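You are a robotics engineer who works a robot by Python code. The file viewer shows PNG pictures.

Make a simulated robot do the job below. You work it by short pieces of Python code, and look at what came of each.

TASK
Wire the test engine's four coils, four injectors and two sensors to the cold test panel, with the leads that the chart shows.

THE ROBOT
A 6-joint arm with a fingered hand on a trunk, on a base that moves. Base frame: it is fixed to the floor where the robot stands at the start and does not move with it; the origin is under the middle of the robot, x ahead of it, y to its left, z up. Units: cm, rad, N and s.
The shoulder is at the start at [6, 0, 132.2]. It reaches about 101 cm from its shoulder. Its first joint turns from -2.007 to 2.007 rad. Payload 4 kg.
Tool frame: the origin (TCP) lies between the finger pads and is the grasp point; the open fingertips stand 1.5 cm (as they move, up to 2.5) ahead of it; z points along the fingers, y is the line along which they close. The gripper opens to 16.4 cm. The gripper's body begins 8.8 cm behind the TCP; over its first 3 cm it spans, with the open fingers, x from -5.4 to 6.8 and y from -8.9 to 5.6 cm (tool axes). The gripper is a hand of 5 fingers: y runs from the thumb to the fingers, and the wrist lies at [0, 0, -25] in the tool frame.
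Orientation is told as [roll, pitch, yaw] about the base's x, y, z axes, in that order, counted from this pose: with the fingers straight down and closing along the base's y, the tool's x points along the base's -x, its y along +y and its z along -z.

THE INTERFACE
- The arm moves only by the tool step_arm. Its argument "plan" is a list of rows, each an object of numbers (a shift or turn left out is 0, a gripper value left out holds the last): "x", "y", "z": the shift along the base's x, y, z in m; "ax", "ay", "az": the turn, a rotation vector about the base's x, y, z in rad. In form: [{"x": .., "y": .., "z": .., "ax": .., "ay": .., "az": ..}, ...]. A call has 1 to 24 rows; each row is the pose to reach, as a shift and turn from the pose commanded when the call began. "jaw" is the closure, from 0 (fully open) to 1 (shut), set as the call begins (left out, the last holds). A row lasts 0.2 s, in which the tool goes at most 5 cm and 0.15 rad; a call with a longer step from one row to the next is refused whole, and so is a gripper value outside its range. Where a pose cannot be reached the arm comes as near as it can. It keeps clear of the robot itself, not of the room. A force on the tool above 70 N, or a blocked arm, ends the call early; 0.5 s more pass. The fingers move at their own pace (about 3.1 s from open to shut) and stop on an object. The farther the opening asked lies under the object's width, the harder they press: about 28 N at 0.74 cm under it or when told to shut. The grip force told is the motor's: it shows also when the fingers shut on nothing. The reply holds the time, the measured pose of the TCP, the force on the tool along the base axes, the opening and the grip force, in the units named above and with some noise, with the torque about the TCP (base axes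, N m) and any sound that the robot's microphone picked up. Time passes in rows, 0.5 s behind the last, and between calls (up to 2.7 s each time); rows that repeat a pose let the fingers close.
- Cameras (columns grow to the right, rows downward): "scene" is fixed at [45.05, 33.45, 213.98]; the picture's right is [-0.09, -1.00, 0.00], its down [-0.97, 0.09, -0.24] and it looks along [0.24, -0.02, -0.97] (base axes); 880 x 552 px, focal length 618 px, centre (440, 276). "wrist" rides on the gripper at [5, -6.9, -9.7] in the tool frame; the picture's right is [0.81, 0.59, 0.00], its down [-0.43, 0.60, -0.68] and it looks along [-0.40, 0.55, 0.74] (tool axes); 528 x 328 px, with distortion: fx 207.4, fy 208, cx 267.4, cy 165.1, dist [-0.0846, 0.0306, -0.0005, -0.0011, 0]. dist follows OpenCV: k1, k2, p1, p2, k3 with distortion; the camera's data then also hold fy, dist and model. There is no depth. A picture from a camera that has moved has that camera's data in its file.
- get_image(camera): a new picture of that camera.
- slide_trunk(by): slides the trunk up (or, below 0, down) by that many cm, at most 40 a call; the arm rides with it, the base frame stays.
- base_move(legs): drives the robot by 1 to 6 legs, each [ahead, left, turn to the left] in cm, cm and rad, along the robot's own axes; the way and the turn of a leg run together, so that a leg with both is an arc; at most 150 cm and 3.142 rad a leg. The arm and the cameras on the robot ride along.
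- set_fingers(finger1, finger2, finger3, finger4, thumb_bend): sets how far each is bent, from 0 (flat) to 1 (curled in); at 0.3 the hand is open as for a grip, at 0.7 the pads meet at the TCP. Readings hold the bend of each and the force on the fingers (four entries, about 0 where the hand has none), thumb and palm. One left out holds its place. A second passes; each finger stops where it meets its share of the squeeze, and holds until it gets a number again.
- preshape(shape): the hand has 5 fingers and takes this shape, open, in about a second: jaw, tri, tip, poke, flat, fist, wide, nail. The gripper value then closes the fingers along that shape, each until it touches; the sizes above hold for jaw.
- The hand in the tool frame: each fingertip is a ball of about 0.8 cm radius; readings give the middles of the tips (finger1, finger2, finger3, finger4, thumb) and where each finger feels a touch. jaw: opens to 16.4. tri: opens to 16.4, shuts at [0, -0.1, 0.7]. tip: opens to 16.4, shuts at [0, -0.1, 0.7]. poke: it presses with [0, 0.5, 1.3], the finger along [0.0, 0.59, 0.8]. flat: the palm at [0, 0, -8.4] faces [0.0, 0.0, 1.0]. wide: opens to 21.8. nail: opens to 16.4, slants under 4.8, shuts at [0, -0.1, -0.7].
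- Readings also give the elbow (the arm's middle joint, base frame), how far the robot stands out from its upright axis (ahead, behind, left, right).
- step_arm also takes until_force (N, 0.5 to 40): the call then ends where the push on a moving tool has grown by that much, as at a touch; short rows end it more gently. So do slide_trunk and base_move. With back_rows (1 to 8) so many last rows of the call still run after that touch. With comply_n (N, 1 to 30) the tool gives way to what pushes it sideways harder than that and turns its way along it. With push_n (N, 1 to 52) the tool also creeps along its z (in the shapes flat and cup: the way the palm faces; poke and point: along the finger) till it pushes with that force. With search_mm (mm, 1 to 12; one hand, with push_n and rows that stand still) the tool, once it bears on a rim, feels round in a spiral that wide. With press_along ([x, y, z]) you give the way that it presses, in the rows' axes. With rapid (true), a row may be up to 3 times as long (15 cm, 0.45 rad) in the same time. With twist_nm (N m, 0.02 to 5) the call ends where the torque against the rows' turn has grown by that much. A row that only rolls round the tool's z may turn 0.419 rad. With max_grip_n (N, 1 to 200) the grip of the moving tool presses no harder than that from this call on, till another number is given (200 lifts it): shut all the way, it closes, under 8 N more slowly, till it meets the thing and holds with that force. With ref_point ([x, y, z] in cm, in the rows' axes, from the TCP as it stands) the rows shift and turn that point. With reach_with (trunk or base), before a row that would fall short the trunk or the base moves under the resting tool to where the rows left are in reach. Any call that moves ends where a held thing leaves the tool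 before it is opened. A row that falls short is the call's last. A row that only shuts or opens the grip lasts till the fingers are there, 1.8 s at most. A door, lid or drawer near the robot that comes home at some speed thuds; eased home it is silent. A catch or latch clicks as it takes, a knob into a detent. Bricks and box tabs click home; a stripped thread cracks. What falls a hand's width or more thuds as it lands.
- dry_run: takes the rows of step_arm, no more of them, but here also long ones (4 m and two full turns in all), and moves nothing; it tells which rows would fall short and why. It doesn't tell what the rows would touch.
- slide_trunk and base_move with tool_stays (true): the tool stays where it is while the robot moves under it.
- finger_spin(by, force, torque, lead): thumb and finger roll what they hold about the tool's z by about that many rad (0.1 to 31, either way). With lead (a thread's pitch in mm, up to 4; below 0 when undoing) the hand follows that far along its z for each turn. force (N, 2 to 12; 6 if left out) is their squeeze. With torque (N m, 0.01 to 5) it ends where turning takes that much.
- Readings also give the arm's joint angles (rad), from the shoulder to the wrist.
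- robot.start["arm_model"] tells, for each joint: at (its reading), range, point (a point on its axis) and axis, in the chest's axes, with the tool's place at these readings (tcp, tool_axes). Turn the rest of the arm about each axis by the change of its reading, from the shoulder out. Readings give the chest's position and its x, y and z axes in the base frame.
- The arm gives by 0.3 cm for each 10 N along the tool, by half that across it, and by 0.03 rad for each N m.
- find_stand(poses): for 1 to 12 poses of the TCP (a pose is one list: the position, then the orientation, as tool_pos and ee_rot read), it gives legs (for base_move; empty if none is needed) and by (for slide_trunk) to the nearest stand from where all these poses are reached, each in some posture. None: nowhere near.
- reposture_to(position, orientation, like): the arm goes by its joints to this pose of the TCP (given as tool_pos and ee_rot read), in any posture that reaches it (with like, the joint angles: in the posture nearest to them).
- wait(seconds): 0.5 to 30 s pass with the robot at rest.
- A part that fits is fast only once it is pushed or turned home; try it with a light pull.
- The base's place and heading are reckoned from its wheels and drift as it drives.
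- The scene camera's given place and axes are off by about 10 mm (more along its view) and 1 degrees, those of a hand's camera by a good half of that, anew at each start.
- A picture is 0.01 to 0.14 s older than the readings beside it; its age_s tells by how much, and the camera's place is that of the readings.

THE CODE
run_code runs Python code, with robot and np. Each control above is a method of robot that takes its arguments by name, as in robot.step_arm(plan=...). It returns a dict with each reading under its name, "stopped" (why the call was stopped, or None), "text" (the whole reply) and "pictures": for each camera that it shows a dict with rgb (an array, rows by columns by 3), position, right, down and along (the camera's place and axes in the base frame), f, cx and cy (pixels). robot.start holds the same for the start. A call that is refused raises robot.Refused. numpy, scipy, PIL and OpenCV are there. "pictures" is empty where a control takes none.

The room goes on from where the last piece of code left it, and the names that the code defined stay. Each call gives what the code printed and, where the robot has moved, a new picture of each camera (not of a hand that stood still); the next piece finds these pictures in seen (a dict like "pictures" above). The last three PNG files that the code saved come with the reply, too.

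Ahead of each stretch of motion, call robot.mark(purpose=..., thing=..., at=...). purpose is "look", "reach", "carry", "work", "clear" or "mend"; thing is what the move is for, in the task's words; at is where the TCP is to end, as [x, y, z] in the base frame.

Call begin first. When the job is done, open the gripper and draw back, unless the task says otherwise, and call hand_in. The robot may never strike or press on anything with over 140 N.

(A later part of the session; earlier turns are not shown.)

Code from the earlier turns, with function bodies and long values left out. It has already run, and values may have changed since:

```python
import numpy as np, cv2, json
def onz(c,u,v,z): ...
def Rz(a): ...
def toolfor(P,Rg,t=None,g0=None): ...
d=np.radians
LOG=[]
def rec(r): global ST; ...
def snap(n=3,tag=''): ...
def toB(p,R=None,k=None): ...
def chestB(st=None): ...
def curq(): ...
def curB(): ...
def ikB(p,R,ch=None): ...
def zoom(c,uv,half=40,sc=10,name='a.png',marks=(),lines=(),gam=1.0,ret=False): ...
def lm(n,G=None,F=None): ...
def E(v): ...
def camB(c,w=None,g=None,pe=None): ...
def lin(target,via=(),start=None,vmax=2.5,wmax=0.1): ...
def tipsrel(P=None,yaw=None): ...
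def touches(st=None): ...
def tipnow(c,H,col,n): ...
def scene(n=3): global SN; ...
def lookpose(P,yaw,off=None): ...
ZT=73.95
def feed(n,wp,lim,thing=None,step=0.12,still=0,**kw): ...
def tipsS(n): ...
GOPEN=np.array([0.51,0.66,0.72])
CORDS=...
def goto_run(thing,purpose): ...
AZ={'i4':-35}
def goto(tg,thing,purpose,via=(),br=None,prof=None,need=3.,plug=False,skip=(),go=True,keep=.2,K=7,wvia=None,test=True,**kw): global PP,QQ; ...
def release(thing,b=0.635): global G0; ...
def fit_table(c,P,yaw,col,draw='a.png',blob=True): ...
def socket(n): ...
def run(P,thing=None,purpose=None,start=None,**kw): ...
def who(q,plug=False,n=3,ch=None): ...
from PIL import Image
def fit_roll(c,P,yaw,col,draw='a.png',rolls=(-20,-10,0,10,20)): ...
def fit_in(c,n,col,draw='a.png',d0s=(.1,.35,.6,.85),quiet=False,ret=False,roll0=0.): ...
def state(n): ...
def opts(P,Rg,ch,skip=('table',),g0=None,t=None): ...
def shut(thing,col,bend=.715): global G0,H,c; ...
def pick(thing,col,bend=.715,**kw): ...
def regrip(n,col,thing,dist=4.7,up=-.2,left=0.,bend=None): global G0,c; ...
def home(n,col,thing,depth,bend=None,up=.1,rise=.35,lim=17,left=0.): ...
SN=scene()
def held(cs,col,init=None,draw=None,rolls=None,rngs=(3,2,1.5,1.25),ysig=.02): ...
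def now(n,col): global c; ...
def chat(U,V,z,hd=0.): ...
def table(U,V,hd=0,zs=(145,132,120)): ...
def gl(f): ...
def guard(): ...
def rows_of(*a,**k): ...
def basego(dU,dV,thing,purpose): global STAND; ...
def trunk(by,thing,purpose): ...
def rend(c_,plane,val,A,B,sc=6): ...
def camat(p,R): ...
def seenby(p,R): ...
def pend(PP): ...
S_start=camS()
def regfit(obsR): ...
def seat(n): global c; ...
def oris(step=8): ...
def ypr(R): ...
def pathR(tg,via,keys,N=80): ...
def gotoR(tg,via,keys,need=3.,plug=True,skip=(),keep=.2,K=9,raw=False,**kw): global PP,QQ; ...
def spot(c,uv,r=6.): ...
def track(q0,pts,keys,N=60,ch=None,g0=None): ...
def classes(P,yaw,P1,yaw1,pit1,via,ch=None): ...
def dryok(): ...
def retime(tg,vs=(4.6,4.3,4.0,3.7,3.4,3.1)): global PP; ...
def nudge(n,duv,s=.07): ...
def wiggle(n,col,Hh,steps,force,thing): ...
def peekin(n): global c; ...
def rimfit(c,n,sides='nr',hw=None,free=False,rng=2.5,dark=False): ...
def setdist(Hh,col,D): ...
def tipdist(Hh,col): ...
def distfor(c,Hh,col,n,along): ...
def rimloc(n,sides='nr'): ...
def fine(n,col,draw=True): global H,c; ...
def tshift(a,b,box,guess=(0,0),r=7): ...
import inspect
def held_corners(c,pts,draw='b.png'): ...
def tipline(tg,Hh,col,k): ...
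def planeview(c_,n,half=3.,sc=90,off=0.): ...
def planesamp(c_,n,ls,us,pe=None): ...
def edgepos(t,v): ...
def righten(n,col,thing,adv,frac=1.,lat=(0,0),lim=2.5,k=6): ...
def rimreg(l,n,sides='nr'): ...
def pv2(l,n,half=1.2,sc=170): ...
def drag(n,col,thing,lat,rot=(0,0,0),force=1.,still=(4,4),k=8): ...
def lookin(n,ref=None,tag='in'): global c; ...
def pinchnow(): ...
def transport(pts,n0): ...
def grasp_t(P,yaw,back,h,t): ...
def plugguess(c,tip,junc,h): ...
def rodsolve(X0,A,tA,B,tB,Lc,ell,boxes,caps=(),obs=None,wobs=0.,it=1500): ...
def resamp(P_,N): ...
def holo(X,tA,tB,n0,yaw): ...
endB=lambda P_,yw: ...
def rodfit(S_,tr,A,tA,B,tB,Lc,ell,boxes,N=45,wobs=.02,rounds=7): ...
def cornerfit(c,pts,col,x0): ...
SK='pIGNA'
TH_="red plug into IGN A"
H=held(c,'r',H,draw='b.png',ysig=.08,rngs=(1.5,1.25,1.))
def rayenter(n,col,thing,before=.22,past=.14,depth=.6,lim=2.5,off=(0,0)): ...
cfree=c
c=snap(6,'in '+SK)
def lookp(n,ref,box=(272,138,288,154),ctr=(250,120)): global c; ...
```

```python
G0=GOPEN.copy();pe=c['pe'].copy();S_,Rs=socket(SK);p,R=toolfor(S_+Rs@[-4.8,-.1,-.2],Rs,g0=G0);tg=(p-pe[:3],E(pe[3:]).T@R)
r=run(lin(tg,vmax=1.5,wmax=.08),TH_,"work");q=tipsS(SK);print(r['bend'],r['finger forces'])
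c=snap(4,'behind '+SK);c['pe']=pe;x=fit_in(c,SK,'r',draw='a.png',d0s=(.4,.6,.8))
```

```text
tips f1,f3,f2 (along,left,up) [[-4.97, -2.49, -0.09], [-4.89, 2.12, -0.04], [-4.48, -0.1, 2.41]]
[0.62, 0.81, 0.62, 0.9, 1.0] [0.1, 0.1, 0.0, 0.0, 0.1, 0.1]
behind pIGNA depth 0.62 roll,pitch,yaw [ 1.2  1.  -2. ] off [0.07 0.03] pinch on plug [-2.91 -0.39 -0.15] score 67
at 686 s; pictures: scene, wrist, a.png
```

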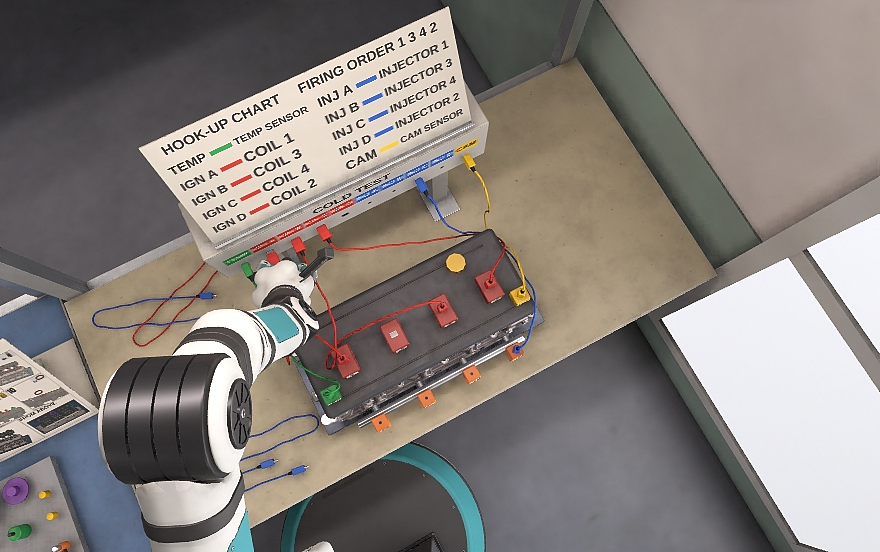

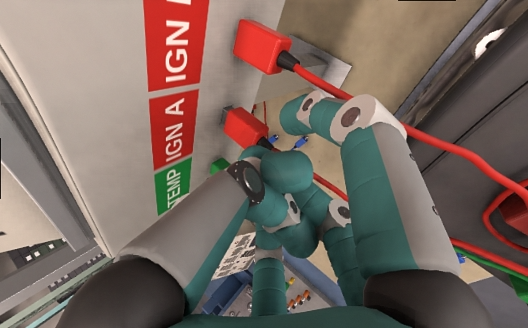

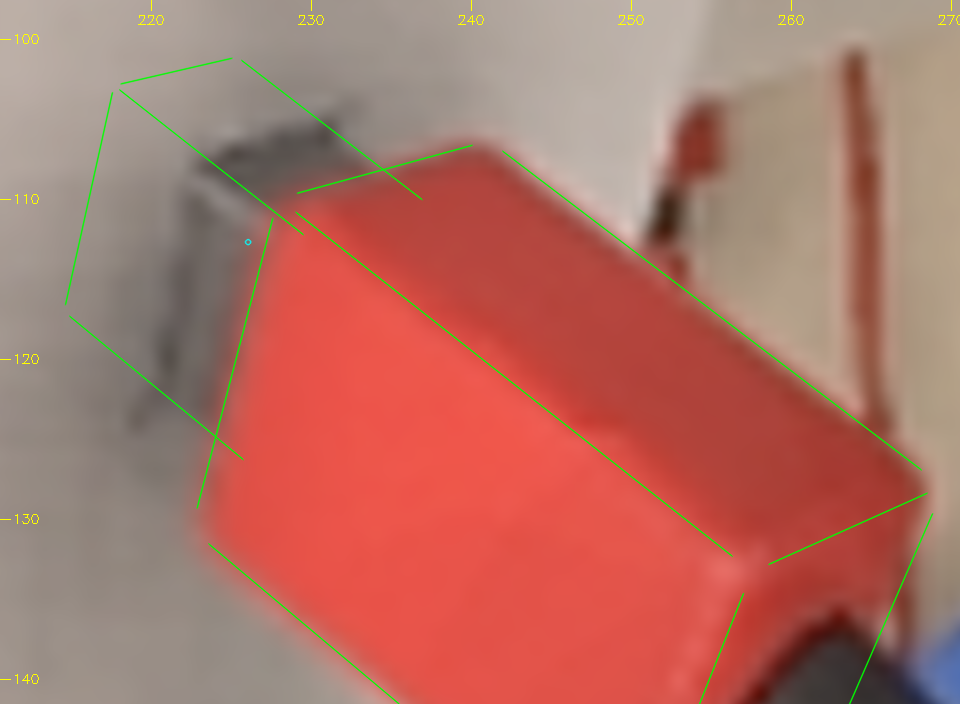

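```python
ok=home(SK,'r',TH_,.62,up=.3,left=-.05);print(ok);seat(SK)
```

```text
tips f1,f3,f2 (along,left,up) [[-4.62, -1.17, 0.17], [-4.44, 0.87, 0.25], [-4.46, -0.06, 2.4]]
[0.0, 0.2]
gap 0.45 rest 0.60 0.07 0.06
moved [1.57 0.24 0.48] force [-13.3   0.9   1.9] fingers 8.6 8.8 ['heard: snap']
True
at 691 s; pictures: scene, wrist, b.png
```

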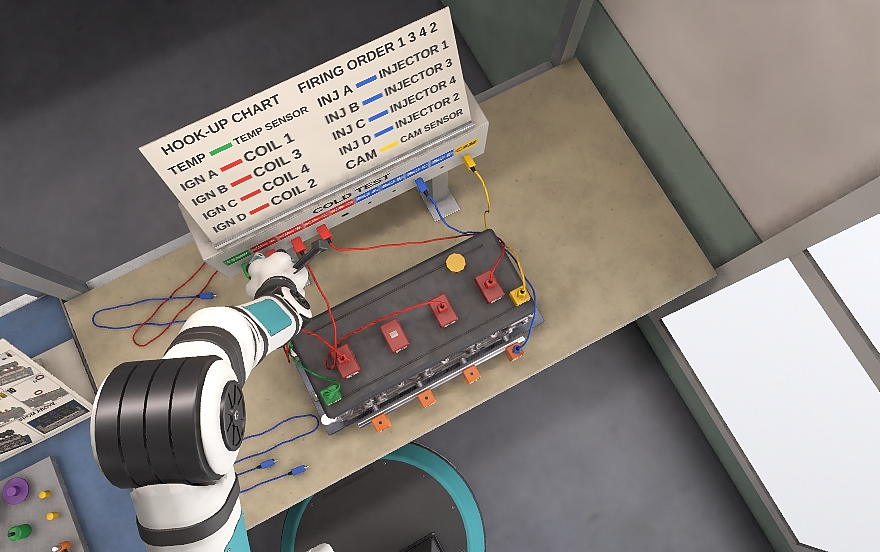

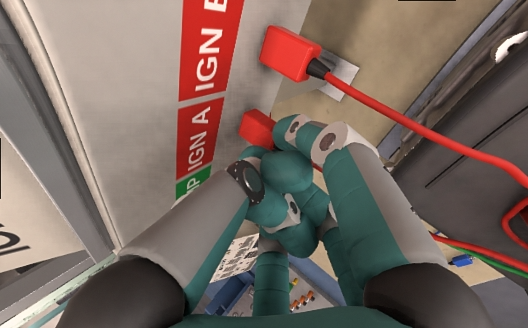

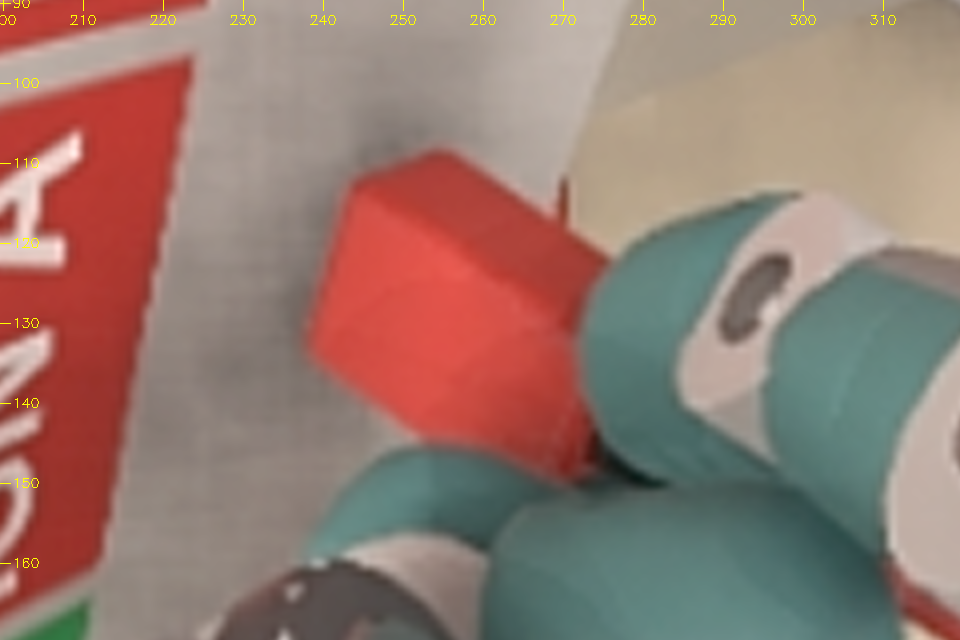

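```python
release(TH_,.62);AZ['c2']=0
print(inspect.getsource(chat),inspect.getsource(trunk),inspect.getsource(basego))
CORDS['C1']=np.array([[74.2,24.1,96.4],[74.2,24.1,102],[76,25,103.5],[80,27,102],[83,31,98],[84,34,90],[85,35,82],[86,34,92],[88,30,101],[92,27,104.5],[97.5,26.9,105]])
S_,Rs=socket('c2')
for U_,V_,z in ((32.1,44.6,145),(32.1,44.6,135),(32.1,44.6,152),(24,44.6,145),(24,35,140)):
    ch=chat(U_,V_,z);print('chest',U_,V_,z)
    for t in (37,25,15): print('  c2',t,opts(S_-Rs[:,0]*3.0,Rs,ch,t=d(t)))
    Sp,Rp_=socket('pIGND');print('  IGND',opts(Sp-Rp_[:,0]*3.,Rp_,ch))
zoom(S_start,(165,300),(85,55),7,'a.png')
```

```text
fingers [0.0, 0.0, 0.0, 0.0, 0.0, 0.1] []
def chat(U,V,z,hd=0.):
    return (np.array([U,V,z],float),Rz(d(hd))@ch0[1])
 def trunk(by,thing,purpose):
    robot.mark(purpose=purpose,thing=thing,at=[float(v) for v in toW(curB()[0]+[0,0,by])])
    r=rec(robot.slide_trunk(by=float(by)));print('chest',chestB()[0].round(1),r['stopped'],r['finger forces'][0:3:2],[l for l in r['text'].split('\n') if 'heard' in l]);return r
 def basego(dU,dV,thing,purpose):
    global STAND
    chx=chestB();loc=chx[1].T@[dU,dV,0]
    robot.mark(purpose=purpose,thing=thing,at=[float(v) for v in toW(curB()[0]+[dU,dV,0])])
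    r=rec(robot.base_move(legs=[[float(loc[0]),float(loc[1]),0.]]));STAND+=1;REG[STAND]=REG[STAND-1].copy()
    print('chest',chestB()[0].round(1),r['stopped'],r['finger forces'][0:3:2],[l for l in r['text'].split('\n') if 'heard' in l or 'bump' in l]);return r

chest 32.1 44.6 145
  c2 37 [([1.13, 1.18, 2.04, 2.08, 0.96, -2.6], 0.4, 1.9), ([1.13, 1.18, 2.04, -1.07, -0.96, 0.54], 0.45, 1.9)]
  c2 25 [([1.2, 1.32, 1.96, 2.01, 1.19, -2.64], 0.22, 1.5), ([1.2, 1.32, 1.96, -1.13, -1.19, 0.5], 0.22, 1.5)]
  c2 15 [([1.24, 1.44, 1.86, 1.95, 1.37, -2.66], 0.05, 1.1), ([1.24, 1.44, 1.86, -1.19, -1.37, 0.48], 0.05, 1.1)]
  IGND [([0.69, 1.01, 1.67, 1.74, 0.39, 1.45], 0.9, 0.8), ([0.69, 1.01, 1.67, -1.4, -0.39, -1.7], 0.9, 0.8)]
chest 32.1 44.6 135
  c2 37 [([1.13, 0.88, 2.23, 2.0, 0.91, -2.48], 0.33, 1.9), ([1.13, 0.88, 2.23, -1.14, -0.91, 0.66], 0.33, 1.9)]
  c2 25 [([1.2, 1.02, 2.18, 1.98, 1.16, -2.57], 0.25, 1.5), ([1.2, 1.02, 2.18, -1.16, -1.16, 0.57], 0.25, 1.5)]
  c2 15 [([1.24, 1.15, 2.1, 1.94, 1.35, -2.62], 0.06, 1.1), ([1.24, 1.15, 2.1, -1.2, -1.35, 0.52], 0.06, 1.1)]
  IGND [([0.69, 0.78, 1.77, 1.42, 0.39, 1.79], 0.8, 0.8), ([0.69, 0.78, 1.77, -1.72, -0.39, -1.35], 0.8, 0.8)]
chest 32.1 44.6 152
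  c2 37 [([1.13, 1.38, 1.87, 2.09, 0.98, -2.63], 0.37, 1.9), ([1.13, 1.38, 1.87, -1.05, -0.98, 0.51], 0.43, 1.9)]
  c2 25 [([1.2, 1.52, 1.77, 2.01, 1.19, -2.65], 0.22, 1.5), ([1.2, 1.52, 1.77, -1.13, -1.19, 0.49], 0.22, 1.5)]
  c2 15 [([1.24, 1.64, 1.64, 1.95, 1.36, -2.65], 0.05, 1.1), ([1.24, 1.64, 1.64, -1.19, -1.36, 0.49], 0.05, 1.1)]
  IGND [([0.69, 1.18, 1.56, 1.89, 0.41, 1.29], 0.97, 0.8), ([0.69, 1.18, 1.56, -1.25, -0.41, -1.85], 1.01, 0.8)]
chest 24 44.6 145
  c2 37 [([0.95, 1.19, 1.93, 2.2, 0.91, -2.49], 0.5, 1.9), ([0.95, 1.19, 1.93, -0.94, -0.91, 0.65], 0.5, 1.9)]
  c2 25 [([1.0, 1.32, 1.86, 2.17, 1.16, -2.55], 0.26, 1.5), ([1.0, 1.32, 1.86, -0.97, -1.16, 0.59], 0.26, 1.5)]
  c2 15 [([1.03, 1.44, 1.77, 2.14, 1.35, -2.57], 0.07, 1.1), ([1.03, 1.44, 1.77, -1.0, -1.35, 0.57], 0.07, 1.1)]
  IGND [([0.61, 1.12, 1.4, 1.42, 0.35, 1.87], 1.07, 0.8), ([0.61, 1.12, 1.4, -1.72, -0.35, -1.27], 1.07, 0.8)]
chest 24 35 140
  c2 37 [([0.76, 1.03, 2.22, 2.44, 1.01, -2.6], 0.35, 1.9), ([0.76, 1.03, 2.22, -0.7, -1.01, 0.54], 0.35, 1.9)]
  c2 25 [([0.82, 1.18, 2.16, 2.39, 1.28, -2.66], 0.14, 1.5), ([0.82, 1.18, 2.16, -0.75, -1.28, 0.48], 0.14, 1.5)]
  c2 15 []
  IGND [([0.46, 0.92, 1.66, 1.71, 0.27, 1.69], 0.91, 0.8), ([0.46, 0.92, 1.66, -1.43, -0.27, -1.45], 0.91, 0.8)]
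at 692 s; pictures: scene, wrist, a.png
```

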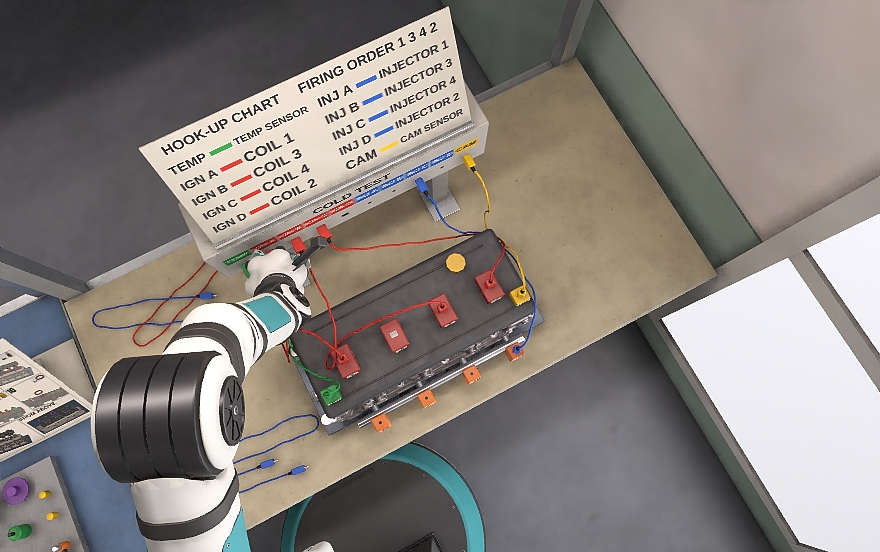

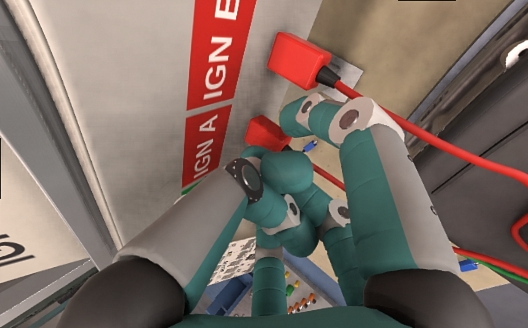

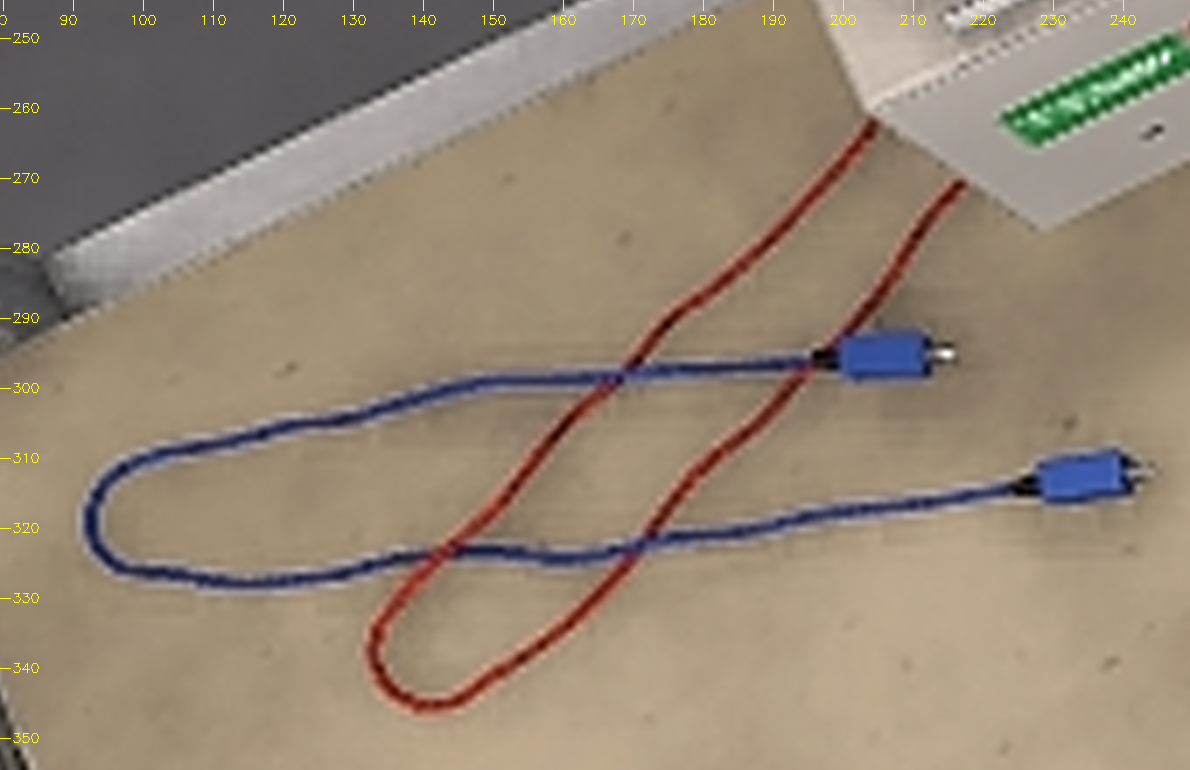

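```python
lp=[l for l in LOG if l['tag']=='pre pIGNA'][-1];lb=[l for l in LOG if l['tag']=='behind pIGNA'][-1]
cam=camB(lp,pe=lp['pe']);print('plug',onz(cam,245,99,ZT+.8).round(1),'boot',onz(cam,245.8,106,ZT+.7).round(1),'cord',onz(cam,247,140,ZT+.2).round(1),'other',onz(cam,258,108,ZT+.2).round(1))
print([onz(S_start,u,v,ZT+.2).round(1) for u,v in [(203,263),(187,281),(169,298),(216,271),(205,286),(196,296),(137,342),(93,318)]])
zoom(lp,(254,110),(22,30),14,'a.png',gam=.7)
for P_,yw in (([115.5,35.5],-70),([112,41],-70)):
    for z in (145,135,128,122,116):
        ch=chat(32.1,44.6,z);Pg=np.r_[P_,ZT+1.15]-Rz(d(yw))@[1,0,0];print(P_,z,opts(Pg,Rz(d(yw)),ch))
print(ST['trunk travel left (down, up)'])
```

```text
plug [115.2  42.9  74.8] boot [114.4  44.5  74.6] cord [111.2  53.8  74.2] other [111.1  43.3  74.2]
[array([114.1,  45.9,  74.2]), array([111.7,  51. ,  74.1]), array([109.9,  56.3,  74.2]), array([110.8,  43.9,  74.2]), array([108.6,  47.7,  74.2]), array([107.4,  50.5,  74.2]), array([103.7,  66.7,  74.2]), array([113.7,  73.7,  74.2])]
[115.5, 35.5] 145 []
[115.5, 35.5] 135 []
[115.5, 35.5] 128 []
[115.5, 35.5] 122 []
[115.5, 35.5] 116 [([-0.06, 1.55, 0.54, -0.75, 1.0, -0.81], 0.41, 2.5), ([-0.06, 1.55, 0.54, 2.39, -1.0, 2.33], 0.41, 2.5)]
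[112, 41] 145 []
[112, 41] 135 []
[112, 41] 128 []
[112, 41] 122 [([-0.15, 1.58, 0.65, -0.81, 0.95, -0.63], 0.46, 7.7), ([-0.15, 1.58, 0.65, 2.33, -0.95, 2.51], 0.46, 7.7)]
[112, 41] 116 [([-0.15, 1.4, 0.84, -0.81, 0.95, -0.62], 0.47, 7.7), ([-0.15, 1.4, 0.84, 2.33, -0.95, 2.52], 0.47, 7.7)]
[-97.8, 1.2]
at 692 s; pictures: a.png
```

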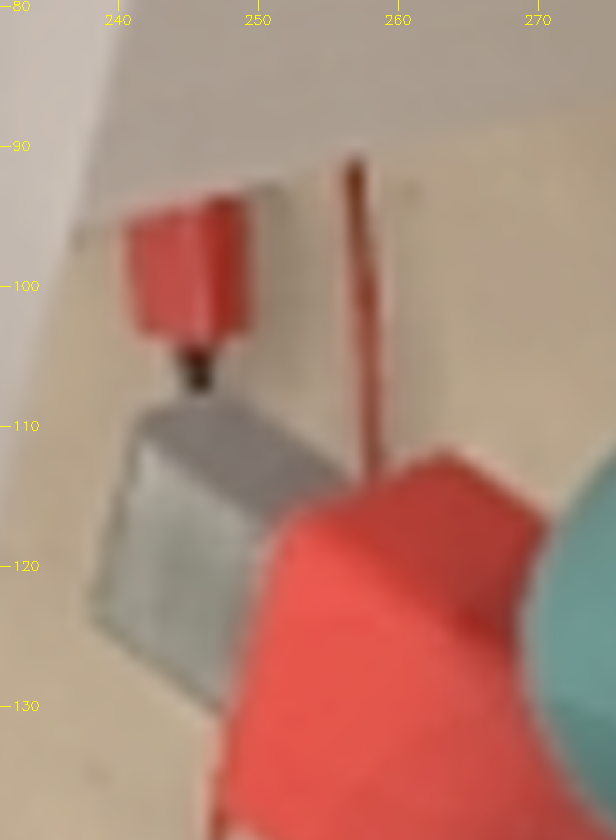

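```python
PLUG,PYAW=np.array([115.2,42.9,ZT+.7]),d(-66);WHAT="red lead for coil 2, first plug";G0=GOPEN.copy()
Pg=np.r_[PLUG[:2],ZT+1.1]-Rz(PYAW)@[1,0,0]
for z in (124,121,118,115):
    ch=chat(32.1,44.6,z);print(z,opts(Pg,Rz(PYAW),ch),opts(*lookpose(PLUG,PYAW),ch))
for z in (121,118):
  for off in ((-4.2,0,4.6),(-9,0,8),(-12,0,10)):
    Pl,Rl=lookpose(PLUG,PYAW,off);out=[]
    for dz in (0,7,14,21,145-z):
        ch=chat(32.1,44.6,z+dz);S=[q for q in ikB(*toolfor(Pl+[0,0,dz],Rl),ch) if q[3]<0];out.append(who(S[0],ch=ch,n=1)[0] if S else None)
    print(z,off,out)
print(curq().round(2));classes(Pg,-66,lm('pIGND')-[6.5,0,0],0,0,[[108,54,95],[92,52,115],[86,30,118]],chat(32.1,44.6,121))
```

```text
124 [] [([-0.2, 1.6, 0.54, -0.77, 1.01, -0.71], 0.4, 10.1), ([-0.2, 1.6, 0.54, 2.37, -1.01, 2.43], 0.4, 10.1)]
121 [] [([-0.2, 1.5, 0.66, -0.78, 1.0, -0.7], 0.42, 10.1), ([-0.2, 1.5, 0.66, 2.37, -1.0, 2.44], 0.42, 10.1)]
118 [([-0.16, 1.59, 0.51, -0.76, 1.01, -0.78], 0.4, 9.5), ([-0.16, 1.59, 0.51, 2.38, -1.01, 2.37], 0.4, 9.5)] [([-0.2, 1.41, 0.75, -0.78, 1.0, -0.7], 0.42, 10.1), ([-0.2, 1.41, 0.75, 2.37, -1.0, 2.44], 0.42, 10.1)]
115 [([-0.16, 1.49, 0.63, -0.77, 1.0, -0.76], 0.42, 9.5), ([-0.16, 1.49, 0.63, 2.38, -1.0, 2.38], 0.42, 9.5)] [([-0.2, 1.34, 0.81, -0.77, 1.01, -0.71], 0.41, 10.1), ([-0.2, 1.34, 0.81, 2.37, -1.01, 2.43], 0.41, 10.1)]
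121 (-4.2, 0, 4.6) [(4.7, 'table', 0), (9.1, 'panel', 23), (8.6, 'panel', 23), (8.6, 'panel', 23), (8.6, 'panel', 23)]
121 (-9, 0, 8) [(8.1, 'table', 0), (9.1, 'postL', 26), (9.1, 'postL', 26), (9.1, 'postL', 26), (9.1, 'postL', 26)]
121 (-12, 0, 10) [(6.7, 'poster', 26), (6.7, 'poster', 26), (7.7, 'poster', 26), (9.2, 'postL', 26), (9.2, 'postL', 26)]
118 (-4.2, 0, 4.6) [(4.7, 'table', 0), (9.1, 'panel', 23), (8.6, 'panel', 23), (8.6, 'panel', 23), (9.2, 'panel', 0)]
118 (-9, 0, 8) [(8.1, 'table', 0), (9.1, 'postL', 26), (9.1, 'postL', 26), (9.1, 'postL', 26), (9.1, 'postL', 26)]
118 (-12, 0, 10) [(6.7, 'poster', 26), (6.7, 'poster', 26), (7.7, 'poster', 26), (9.2, 'postL', 26), (9.2, 'postL', 26)]
[0.42 0.9  1.95 2.48 0.4  0.93]
at 692 s; pictures: none, as the robot has not moved
```

```python
p0=pinchnow();dz=chestB()[0][2]-116
Pl,Rl=lookpose(PLUG,PYAW);tg=toolfor(Pl+[0,0,dz],Rl);print([q.round(2) for q in ikB(*tg)])
goto(tg,WHAT,"reach",via=[p0+[-2.5,0,3.5],[89,37,114],[99,49,114]],br=1,test=False)
print(retime(tg))
```

```text
[array([-0.21,  1.36,  0.8 , -0.78,  1.  , -0.7 ]), array([-0.21,  1.36,  0.8 ,  2.36, -1.  ,  2.44])]
min clear 1.20 at 0 (sphere 4), margin 0.38, min|j6| 0.00, rows 13
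[95, 27, 106]:1.2 [92, 27, 109]:2.5 [90, 31, 112]:4.9 [90, 37, 114]:5.9 [92, 43, 115]:6.6 [97, 48, 114]:8.1 [102, 49, 114]:9.9 [108, 49, 111]:9.6 [113, 47, 109]:9.2
[0.42 0.9  1.95 2.48 0.4  0.93] -> [-0.21  1.36  0.8   2.36 -1.    2.44] turn [1.3, 1.14]
4.6 13 min|j6| at rows 0.03 every row is in reach
True
at 692 s; pictures: scene, wrist
```

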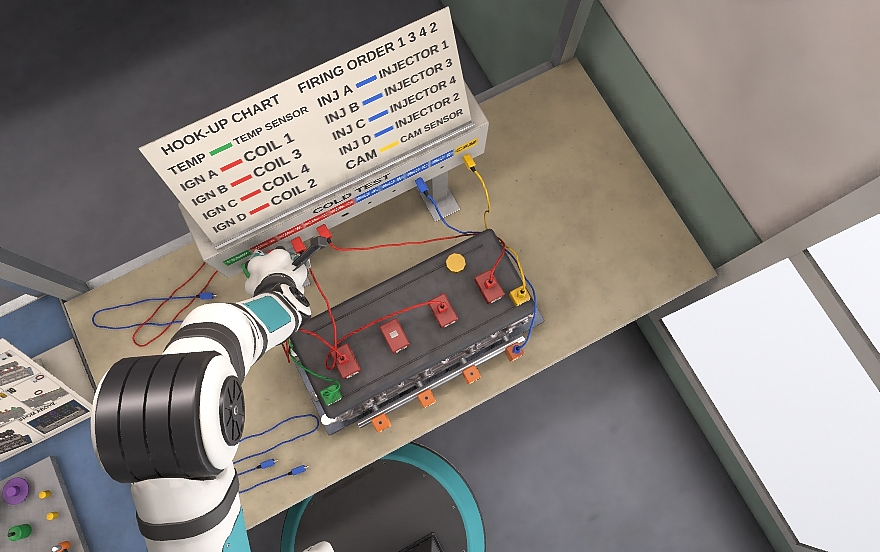

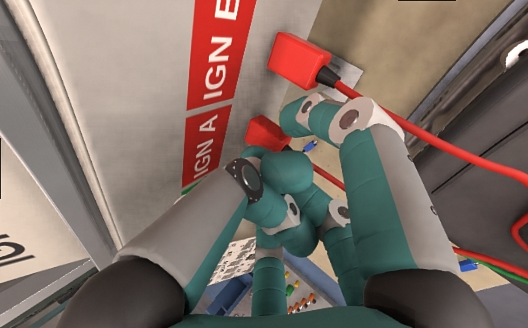

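```python
r=goto_run(WHAT,"reach");print(pinchnow().round(1),chestB()[0].round(1))
c=snap(3,'over back red');ctop=c;scene(4);zoom(SN,(320,340),(70,70),7,'a.png')
```

```text
at [-0.21  1.33  0.84  2.36 -0.99  2.45] off [-0.06  0.24  0.02] fingers 0.0 0.0 []
[113.4  47.  108.6] [ 32.4  44.8 145. ]
at 695 s; pictures: scene, wrist, a.png
```

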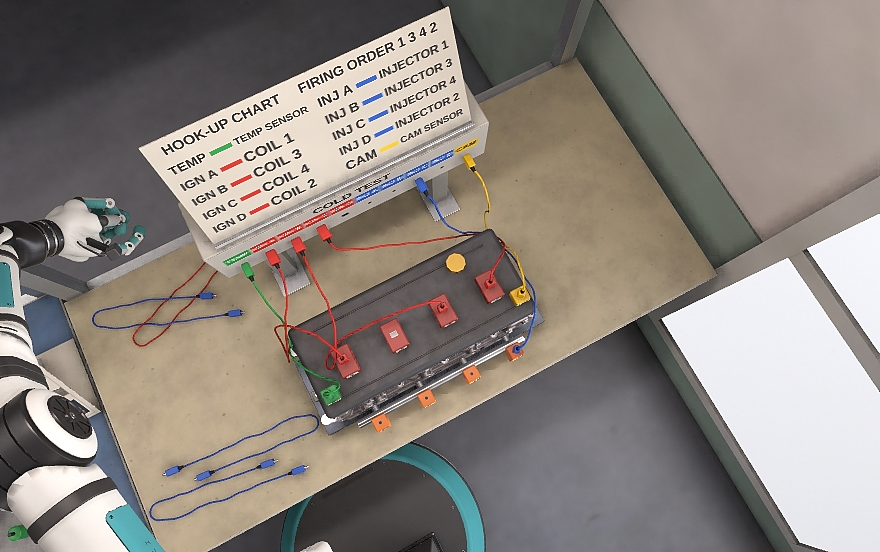

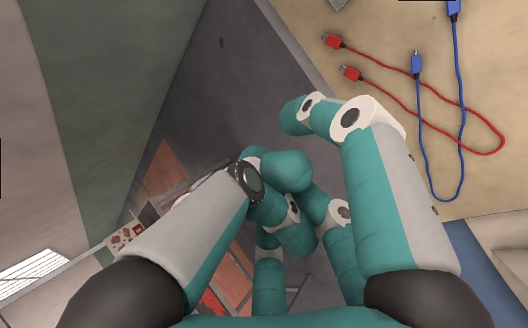

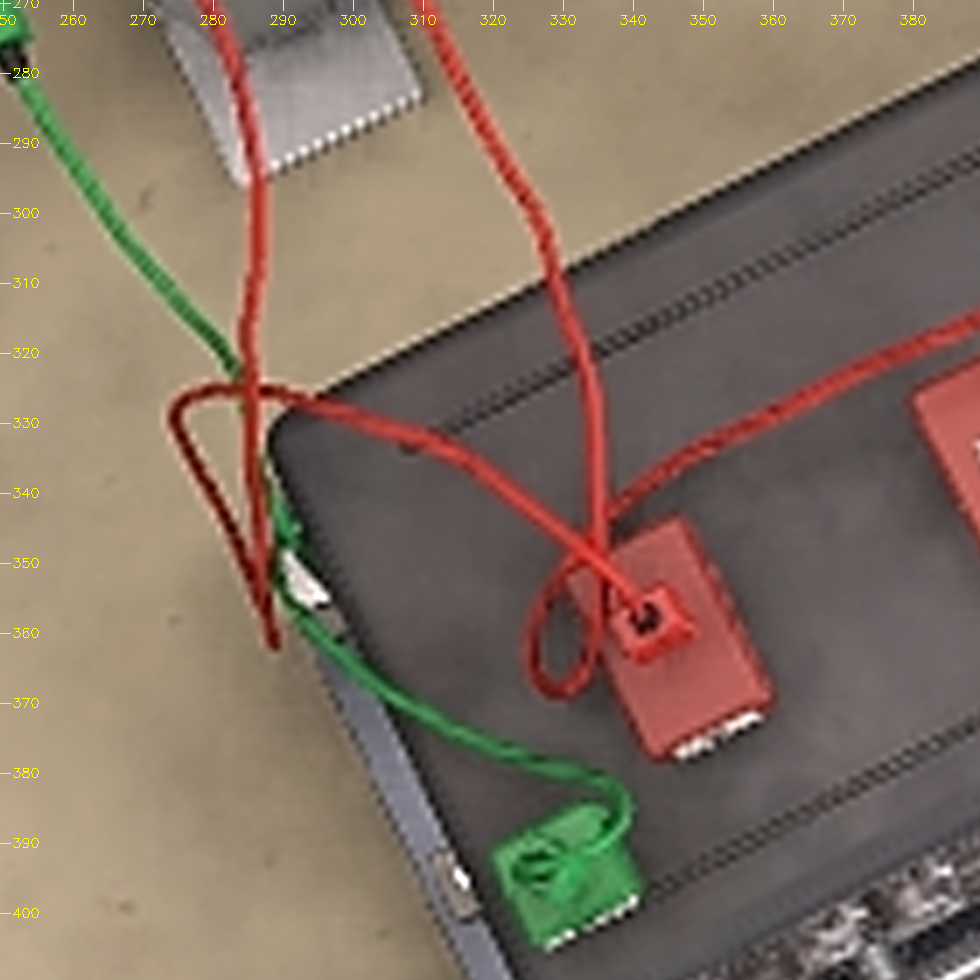

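```python
cam=camB(ctop);a=onz(cam,351,73.5,ZT+.8);b=onz(cam,333,41.5,ZT+.8);print(a.round(1),b.round(1),toB(np.array(ST['elbow']),np.eye(3))[0].round(0) if False else ST['elbow'])
zoom(ctop,(420,95),(105,95),5,'b.png',gam=.8)
r=trunk(116-chestB()[0][2],WHAT,"reach");print(pinchnow().round(1))
c=snap(4,'look '+WHAT);P_,y_,ro=fit_roll(c,PLUG,PYAW,'r',draw=None,rolls=(0,));PLUG,PYAW=fit_table(c,PLUG,PYAW,'r')
```

```text
[115.5  42.5  74.8] [114.9  35.6  74.8] [46.31, 76.26, 149.82]
chest [ 32.2  44.9 116.2] None [0.1, 0.1] []
[113.5  47.   79.9]
fit [115.42  42.75] yaw,roll [-64.9   1.8] score 94
flat fit [115.54  42.69  74.58] yaw -65.1 n 77 med 0.08
table fit [115.44  42.74] yaw -65.0 n 150 med 0.13
at 699 s; pictures: scene, wrist, b.png, a.png
```

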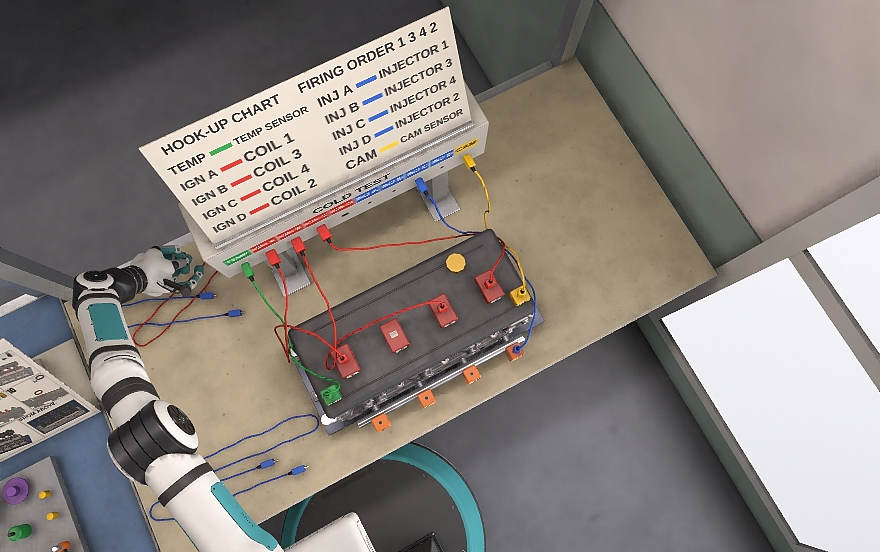

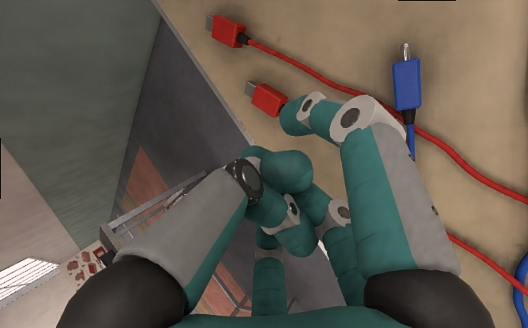

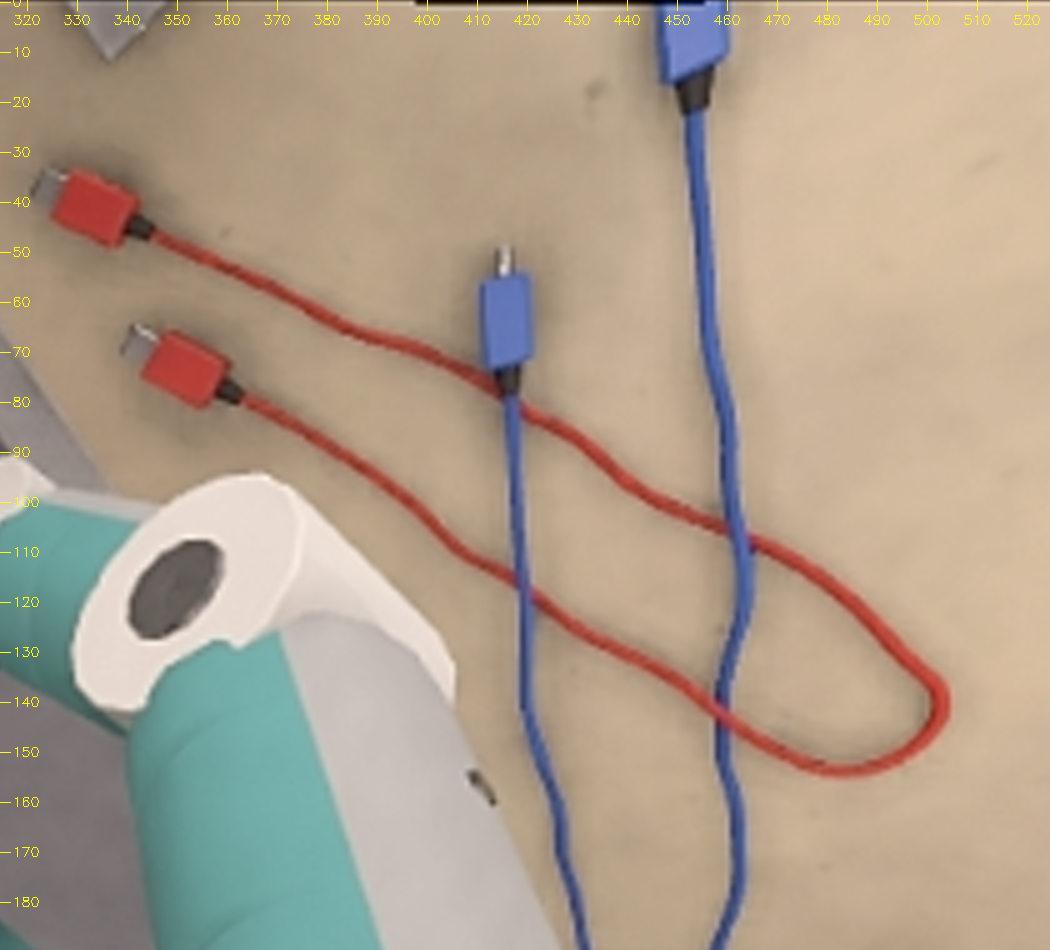

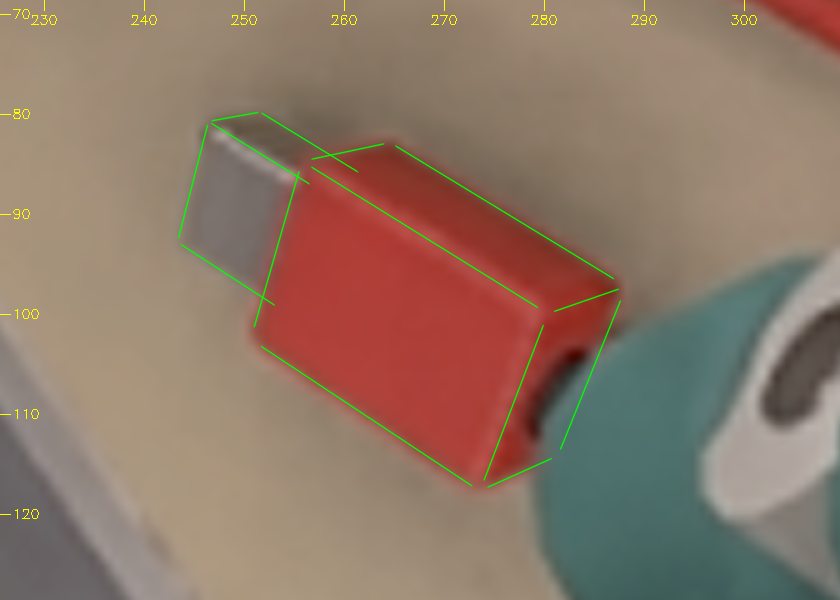

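```python
pick(WHAT,'r',bend=.70,back=.9,h=1.06)
H=held(c,'r',H,draw='a.png',ysig=.05);t=touches(c['st']);print([((np.array(t[k])-H[0])@H[1]).round(2) for k in(0,2)])
```

```text
tips f1,f3 (fwd,left,above table) [[-0.84, -2.35, 0.98], [-0.97, 2.17, 0.92]]
tips f1,f3 (fwd,left,above table) [[-0.89, -2.45, 1.1], [-0.98, 2.25, 1.16]]
tips f1,f3 (fwd,left,above table) [[-0.99, -2.44, 1.14], [-0.88, 2.41, 1.15]]
!! not closing [1.0, 0.1, 1.5, 0.1, 0.0, 0.0]
held: centre [ 1.75  0.2  -1.22] roll,pitch,yaw [-0.6 -8.4 -0.3] tip [ 4.32  0.19 -0.84] score 12
Traceback (most recent call last):
  File "code472", line 2, in <module>
    H=held(c,'r',H,draw='a.png',ysig=.05);t=touches(c['st']);print([((np.array(t[k])-H[0])@H[1]).round(2) for k in(0,2)])
                                                                      ~~~~~~~~~~~~~~^~~~~
TypeError: unsupported operand type(s) for -: 'NoneType' and 'float'
at 702 s; pictures: scene, wrist, a.png
```

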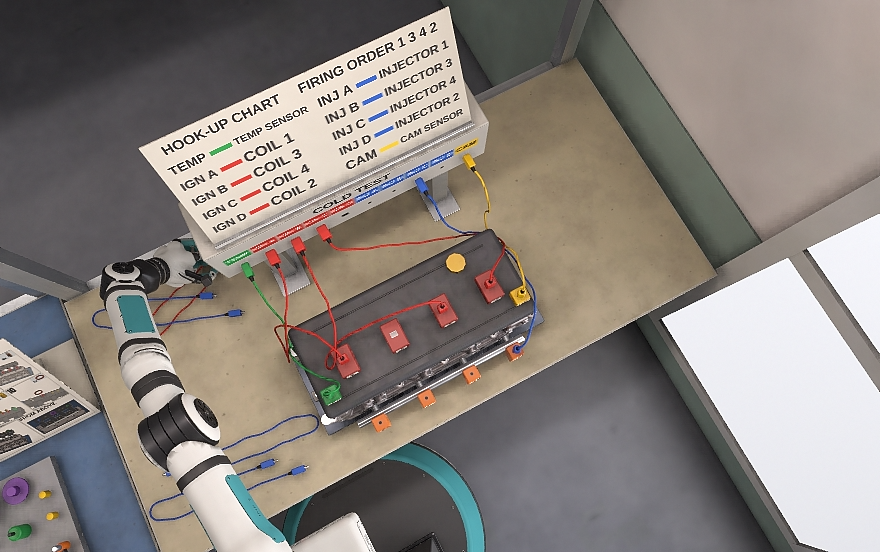

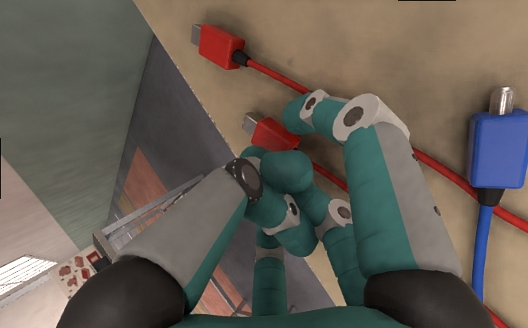

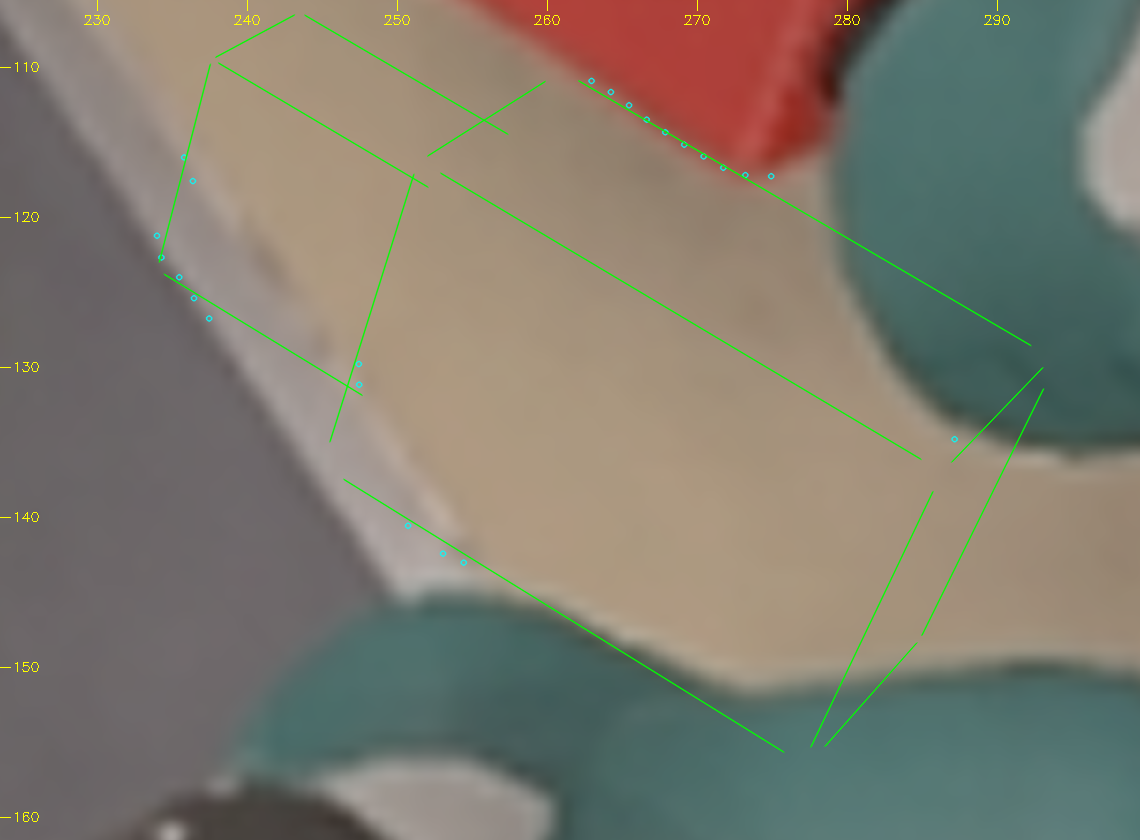

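```python
p,R=curB();r=run([(p+[0,0,.15],R)],WHAT,"reach");q=tipsrel();print(r['finger forces'])
if max(r['finger forces'][0],r['finger forces'][2])<.4:
    shut(WHAT,'r',.70);H=held(c,'r',H,draw='a.png',ysig=.05);t=touches(c['st']);print([((np.array(t[k])-H[0])@H[1]).round(2) for k in(0,2)])
```

```text
!! stopped stopped in row 1: the held thing left the tool; the commanded pose is now the measured one err 0.44
tips f1,f3 (fwd,left,above table) [[-0.83, -2.39, 1.13], [-0.83, 2.41, 1.03]]
[0.0, 0.0, 0.1, 0.0, 0.0, 0.0]
bend [0.64, 0.64] fingers [6.9, 0.0, 6.2, 0.0]
tips f1,f3 (fwd,left,above table) [[-0.3, -1.47, 1.22], [-0.31, 1.66, 1.25]]
held: centre [ 0.63  0.01 -0.33] roll,pitch,yaw [ 2.1  0.2 -0.3] sd [1.6 1.1 0.8] tip [ 3.23 -0.   -0.33] score 47
held: centre [ 0.75  0.2  -0.59] roll,pitch,yaw [ 2.   0.2 -0.3] tip [ 3.35  0.19 -0.6 ] score 47
[array([-0.73, -1.08,  0.6 ]), array([-0.8 ,  0.75,  0.52])]
at 704 s; pictures: scene, wrist, a.png
```

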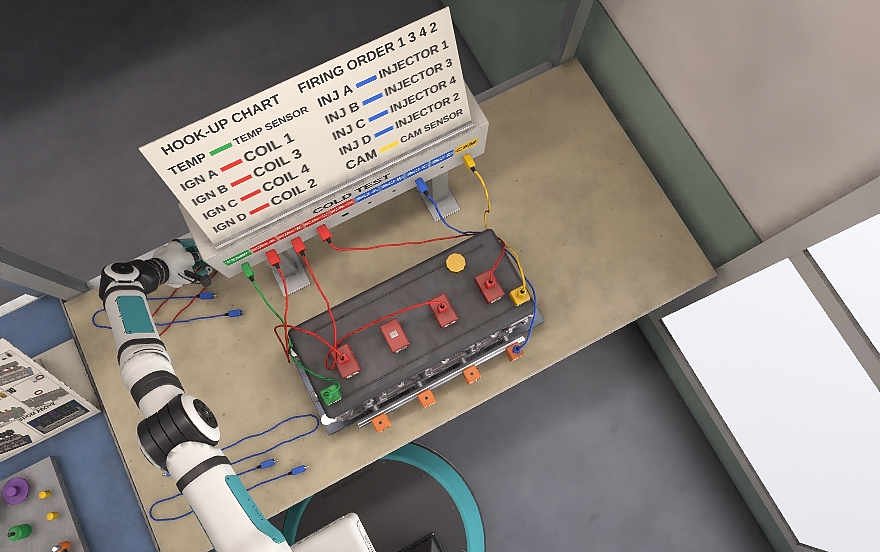

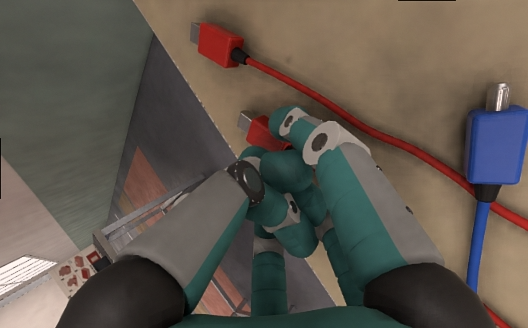

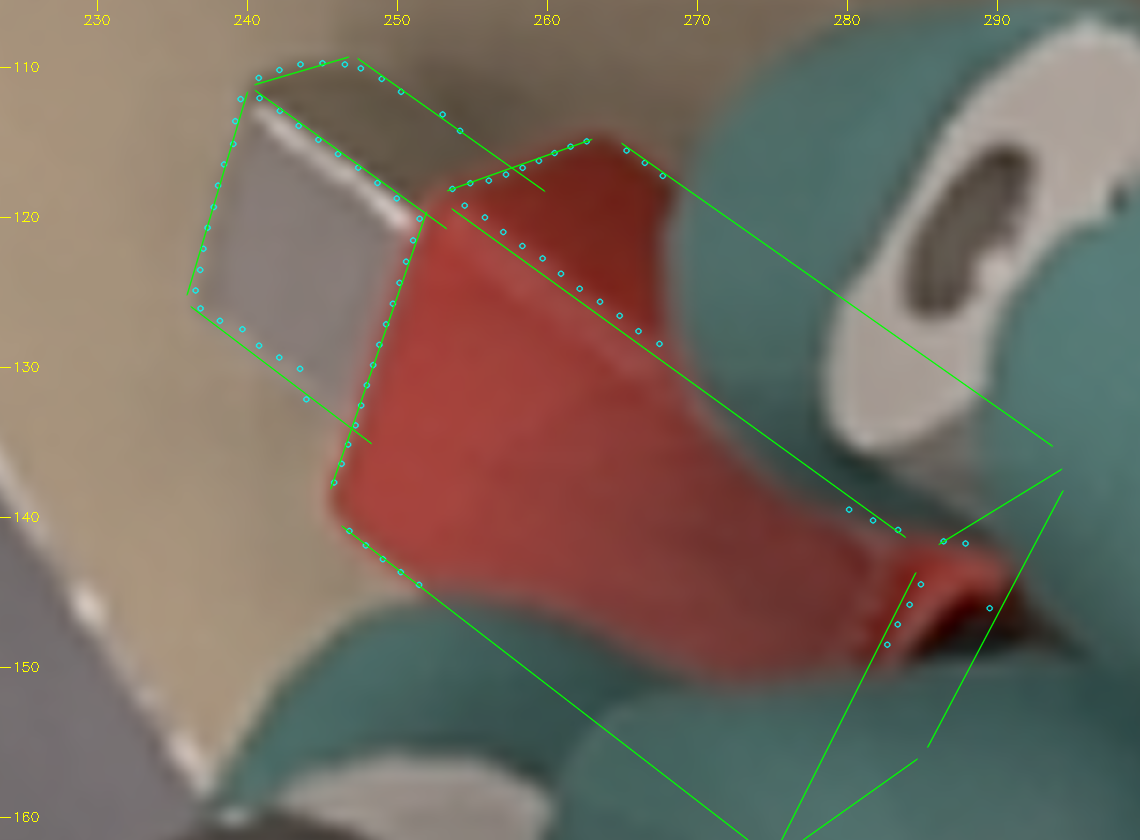

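```python
TH_="red plug into IGN D";SK='pIGND'
for P_,z in (([88,58,108],116),([92,57,110],116),([86,58,137],145),([86,58,141],145),([87,42,130],145),([88,25,120],145)):
    ch=chat(32.2,44.8,z);print(P_,opts(np.array(P_,float),Rz(d(-75)),ch))
p0=pinchnow();tg=toolfor([87,58,109],Rz(d(-75)))
goto(tg,TH_,"carry",via=[p0+[-1,2,5],[106,53,93],[96,57,104]],plug=True,test=False,vmax=3.5)
```

```text
[88, 58, 108] [([-0.53, 0.4, 1.72, -0.64, 1.29, -0.39], 0.12, 10.2), ([-0.53, 0.4, 1.72, 2.5, -1.29, 2.75], 0.12, 10.2)]
[92, 57, 110] [([-0.48, 0.46, 1.59, -0.65, 1.33, -0.47], 0.09, 10.8), ([-0.48, 0.46, 1.59, 2.49, -1.33, 2.67], 0.09, 10.8)]
[86, 58, 137] [([-0.55, 0.36, 1.78, -0.64, 1.28, -0.36], 0.13, 38.6), ([-0.55, 0.36, 1.78, 2.5, -1.28, 2.78], 0.13, 38.6)]
[86, 58, 141] [([-0.55, 0.31, 1.74, -0.63, 1.36, -0.41], 0.06, 41.1), ([-0.55, 0.31, 1.74, 2.51, -1.36, 2.73], 0.06, 41.1)]
[87, 42, 130] [([-0.24, 0.34, 2.02, -0.82, 0.96, -0.4], 0.45, 16.5), ([-0.24, 0.34, 2.02, 2.32, -0.96, 2.74], 0.26, 16.5)]
[88, 25, 120] [([0.13, 0.54, 2.04, -1.17, 0.65, -0.32], 0.53, 8.2), ([0.13, 0.54, 2.04, 1.97, -0.65, 2.82], 0.18, 8.2)]
min clear 0.46 at 0 (sphere 4), margin 0.11, min|j6| 0.98, rows 13
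[115, 43, 75]:0.5 [114, 45, 80]:2.7 [112, 48, 85]:7.2 [109, 51, 89]:7.5 [105, 54, 94]:5.7 [101, 55, 99]:5.6 [97, 57, 103]:6.4 [92, 57, 106]:8.5 [87, 58, 109]:10.1
[-0.16  1.5   0.64  2.36 -0.98  2.38] -> [-0.54  0.37  1.74  2.5  -1.3   2.76] turn [0.19, 0.18]
at 704 s; pictures: none, as the robot has not moved
```

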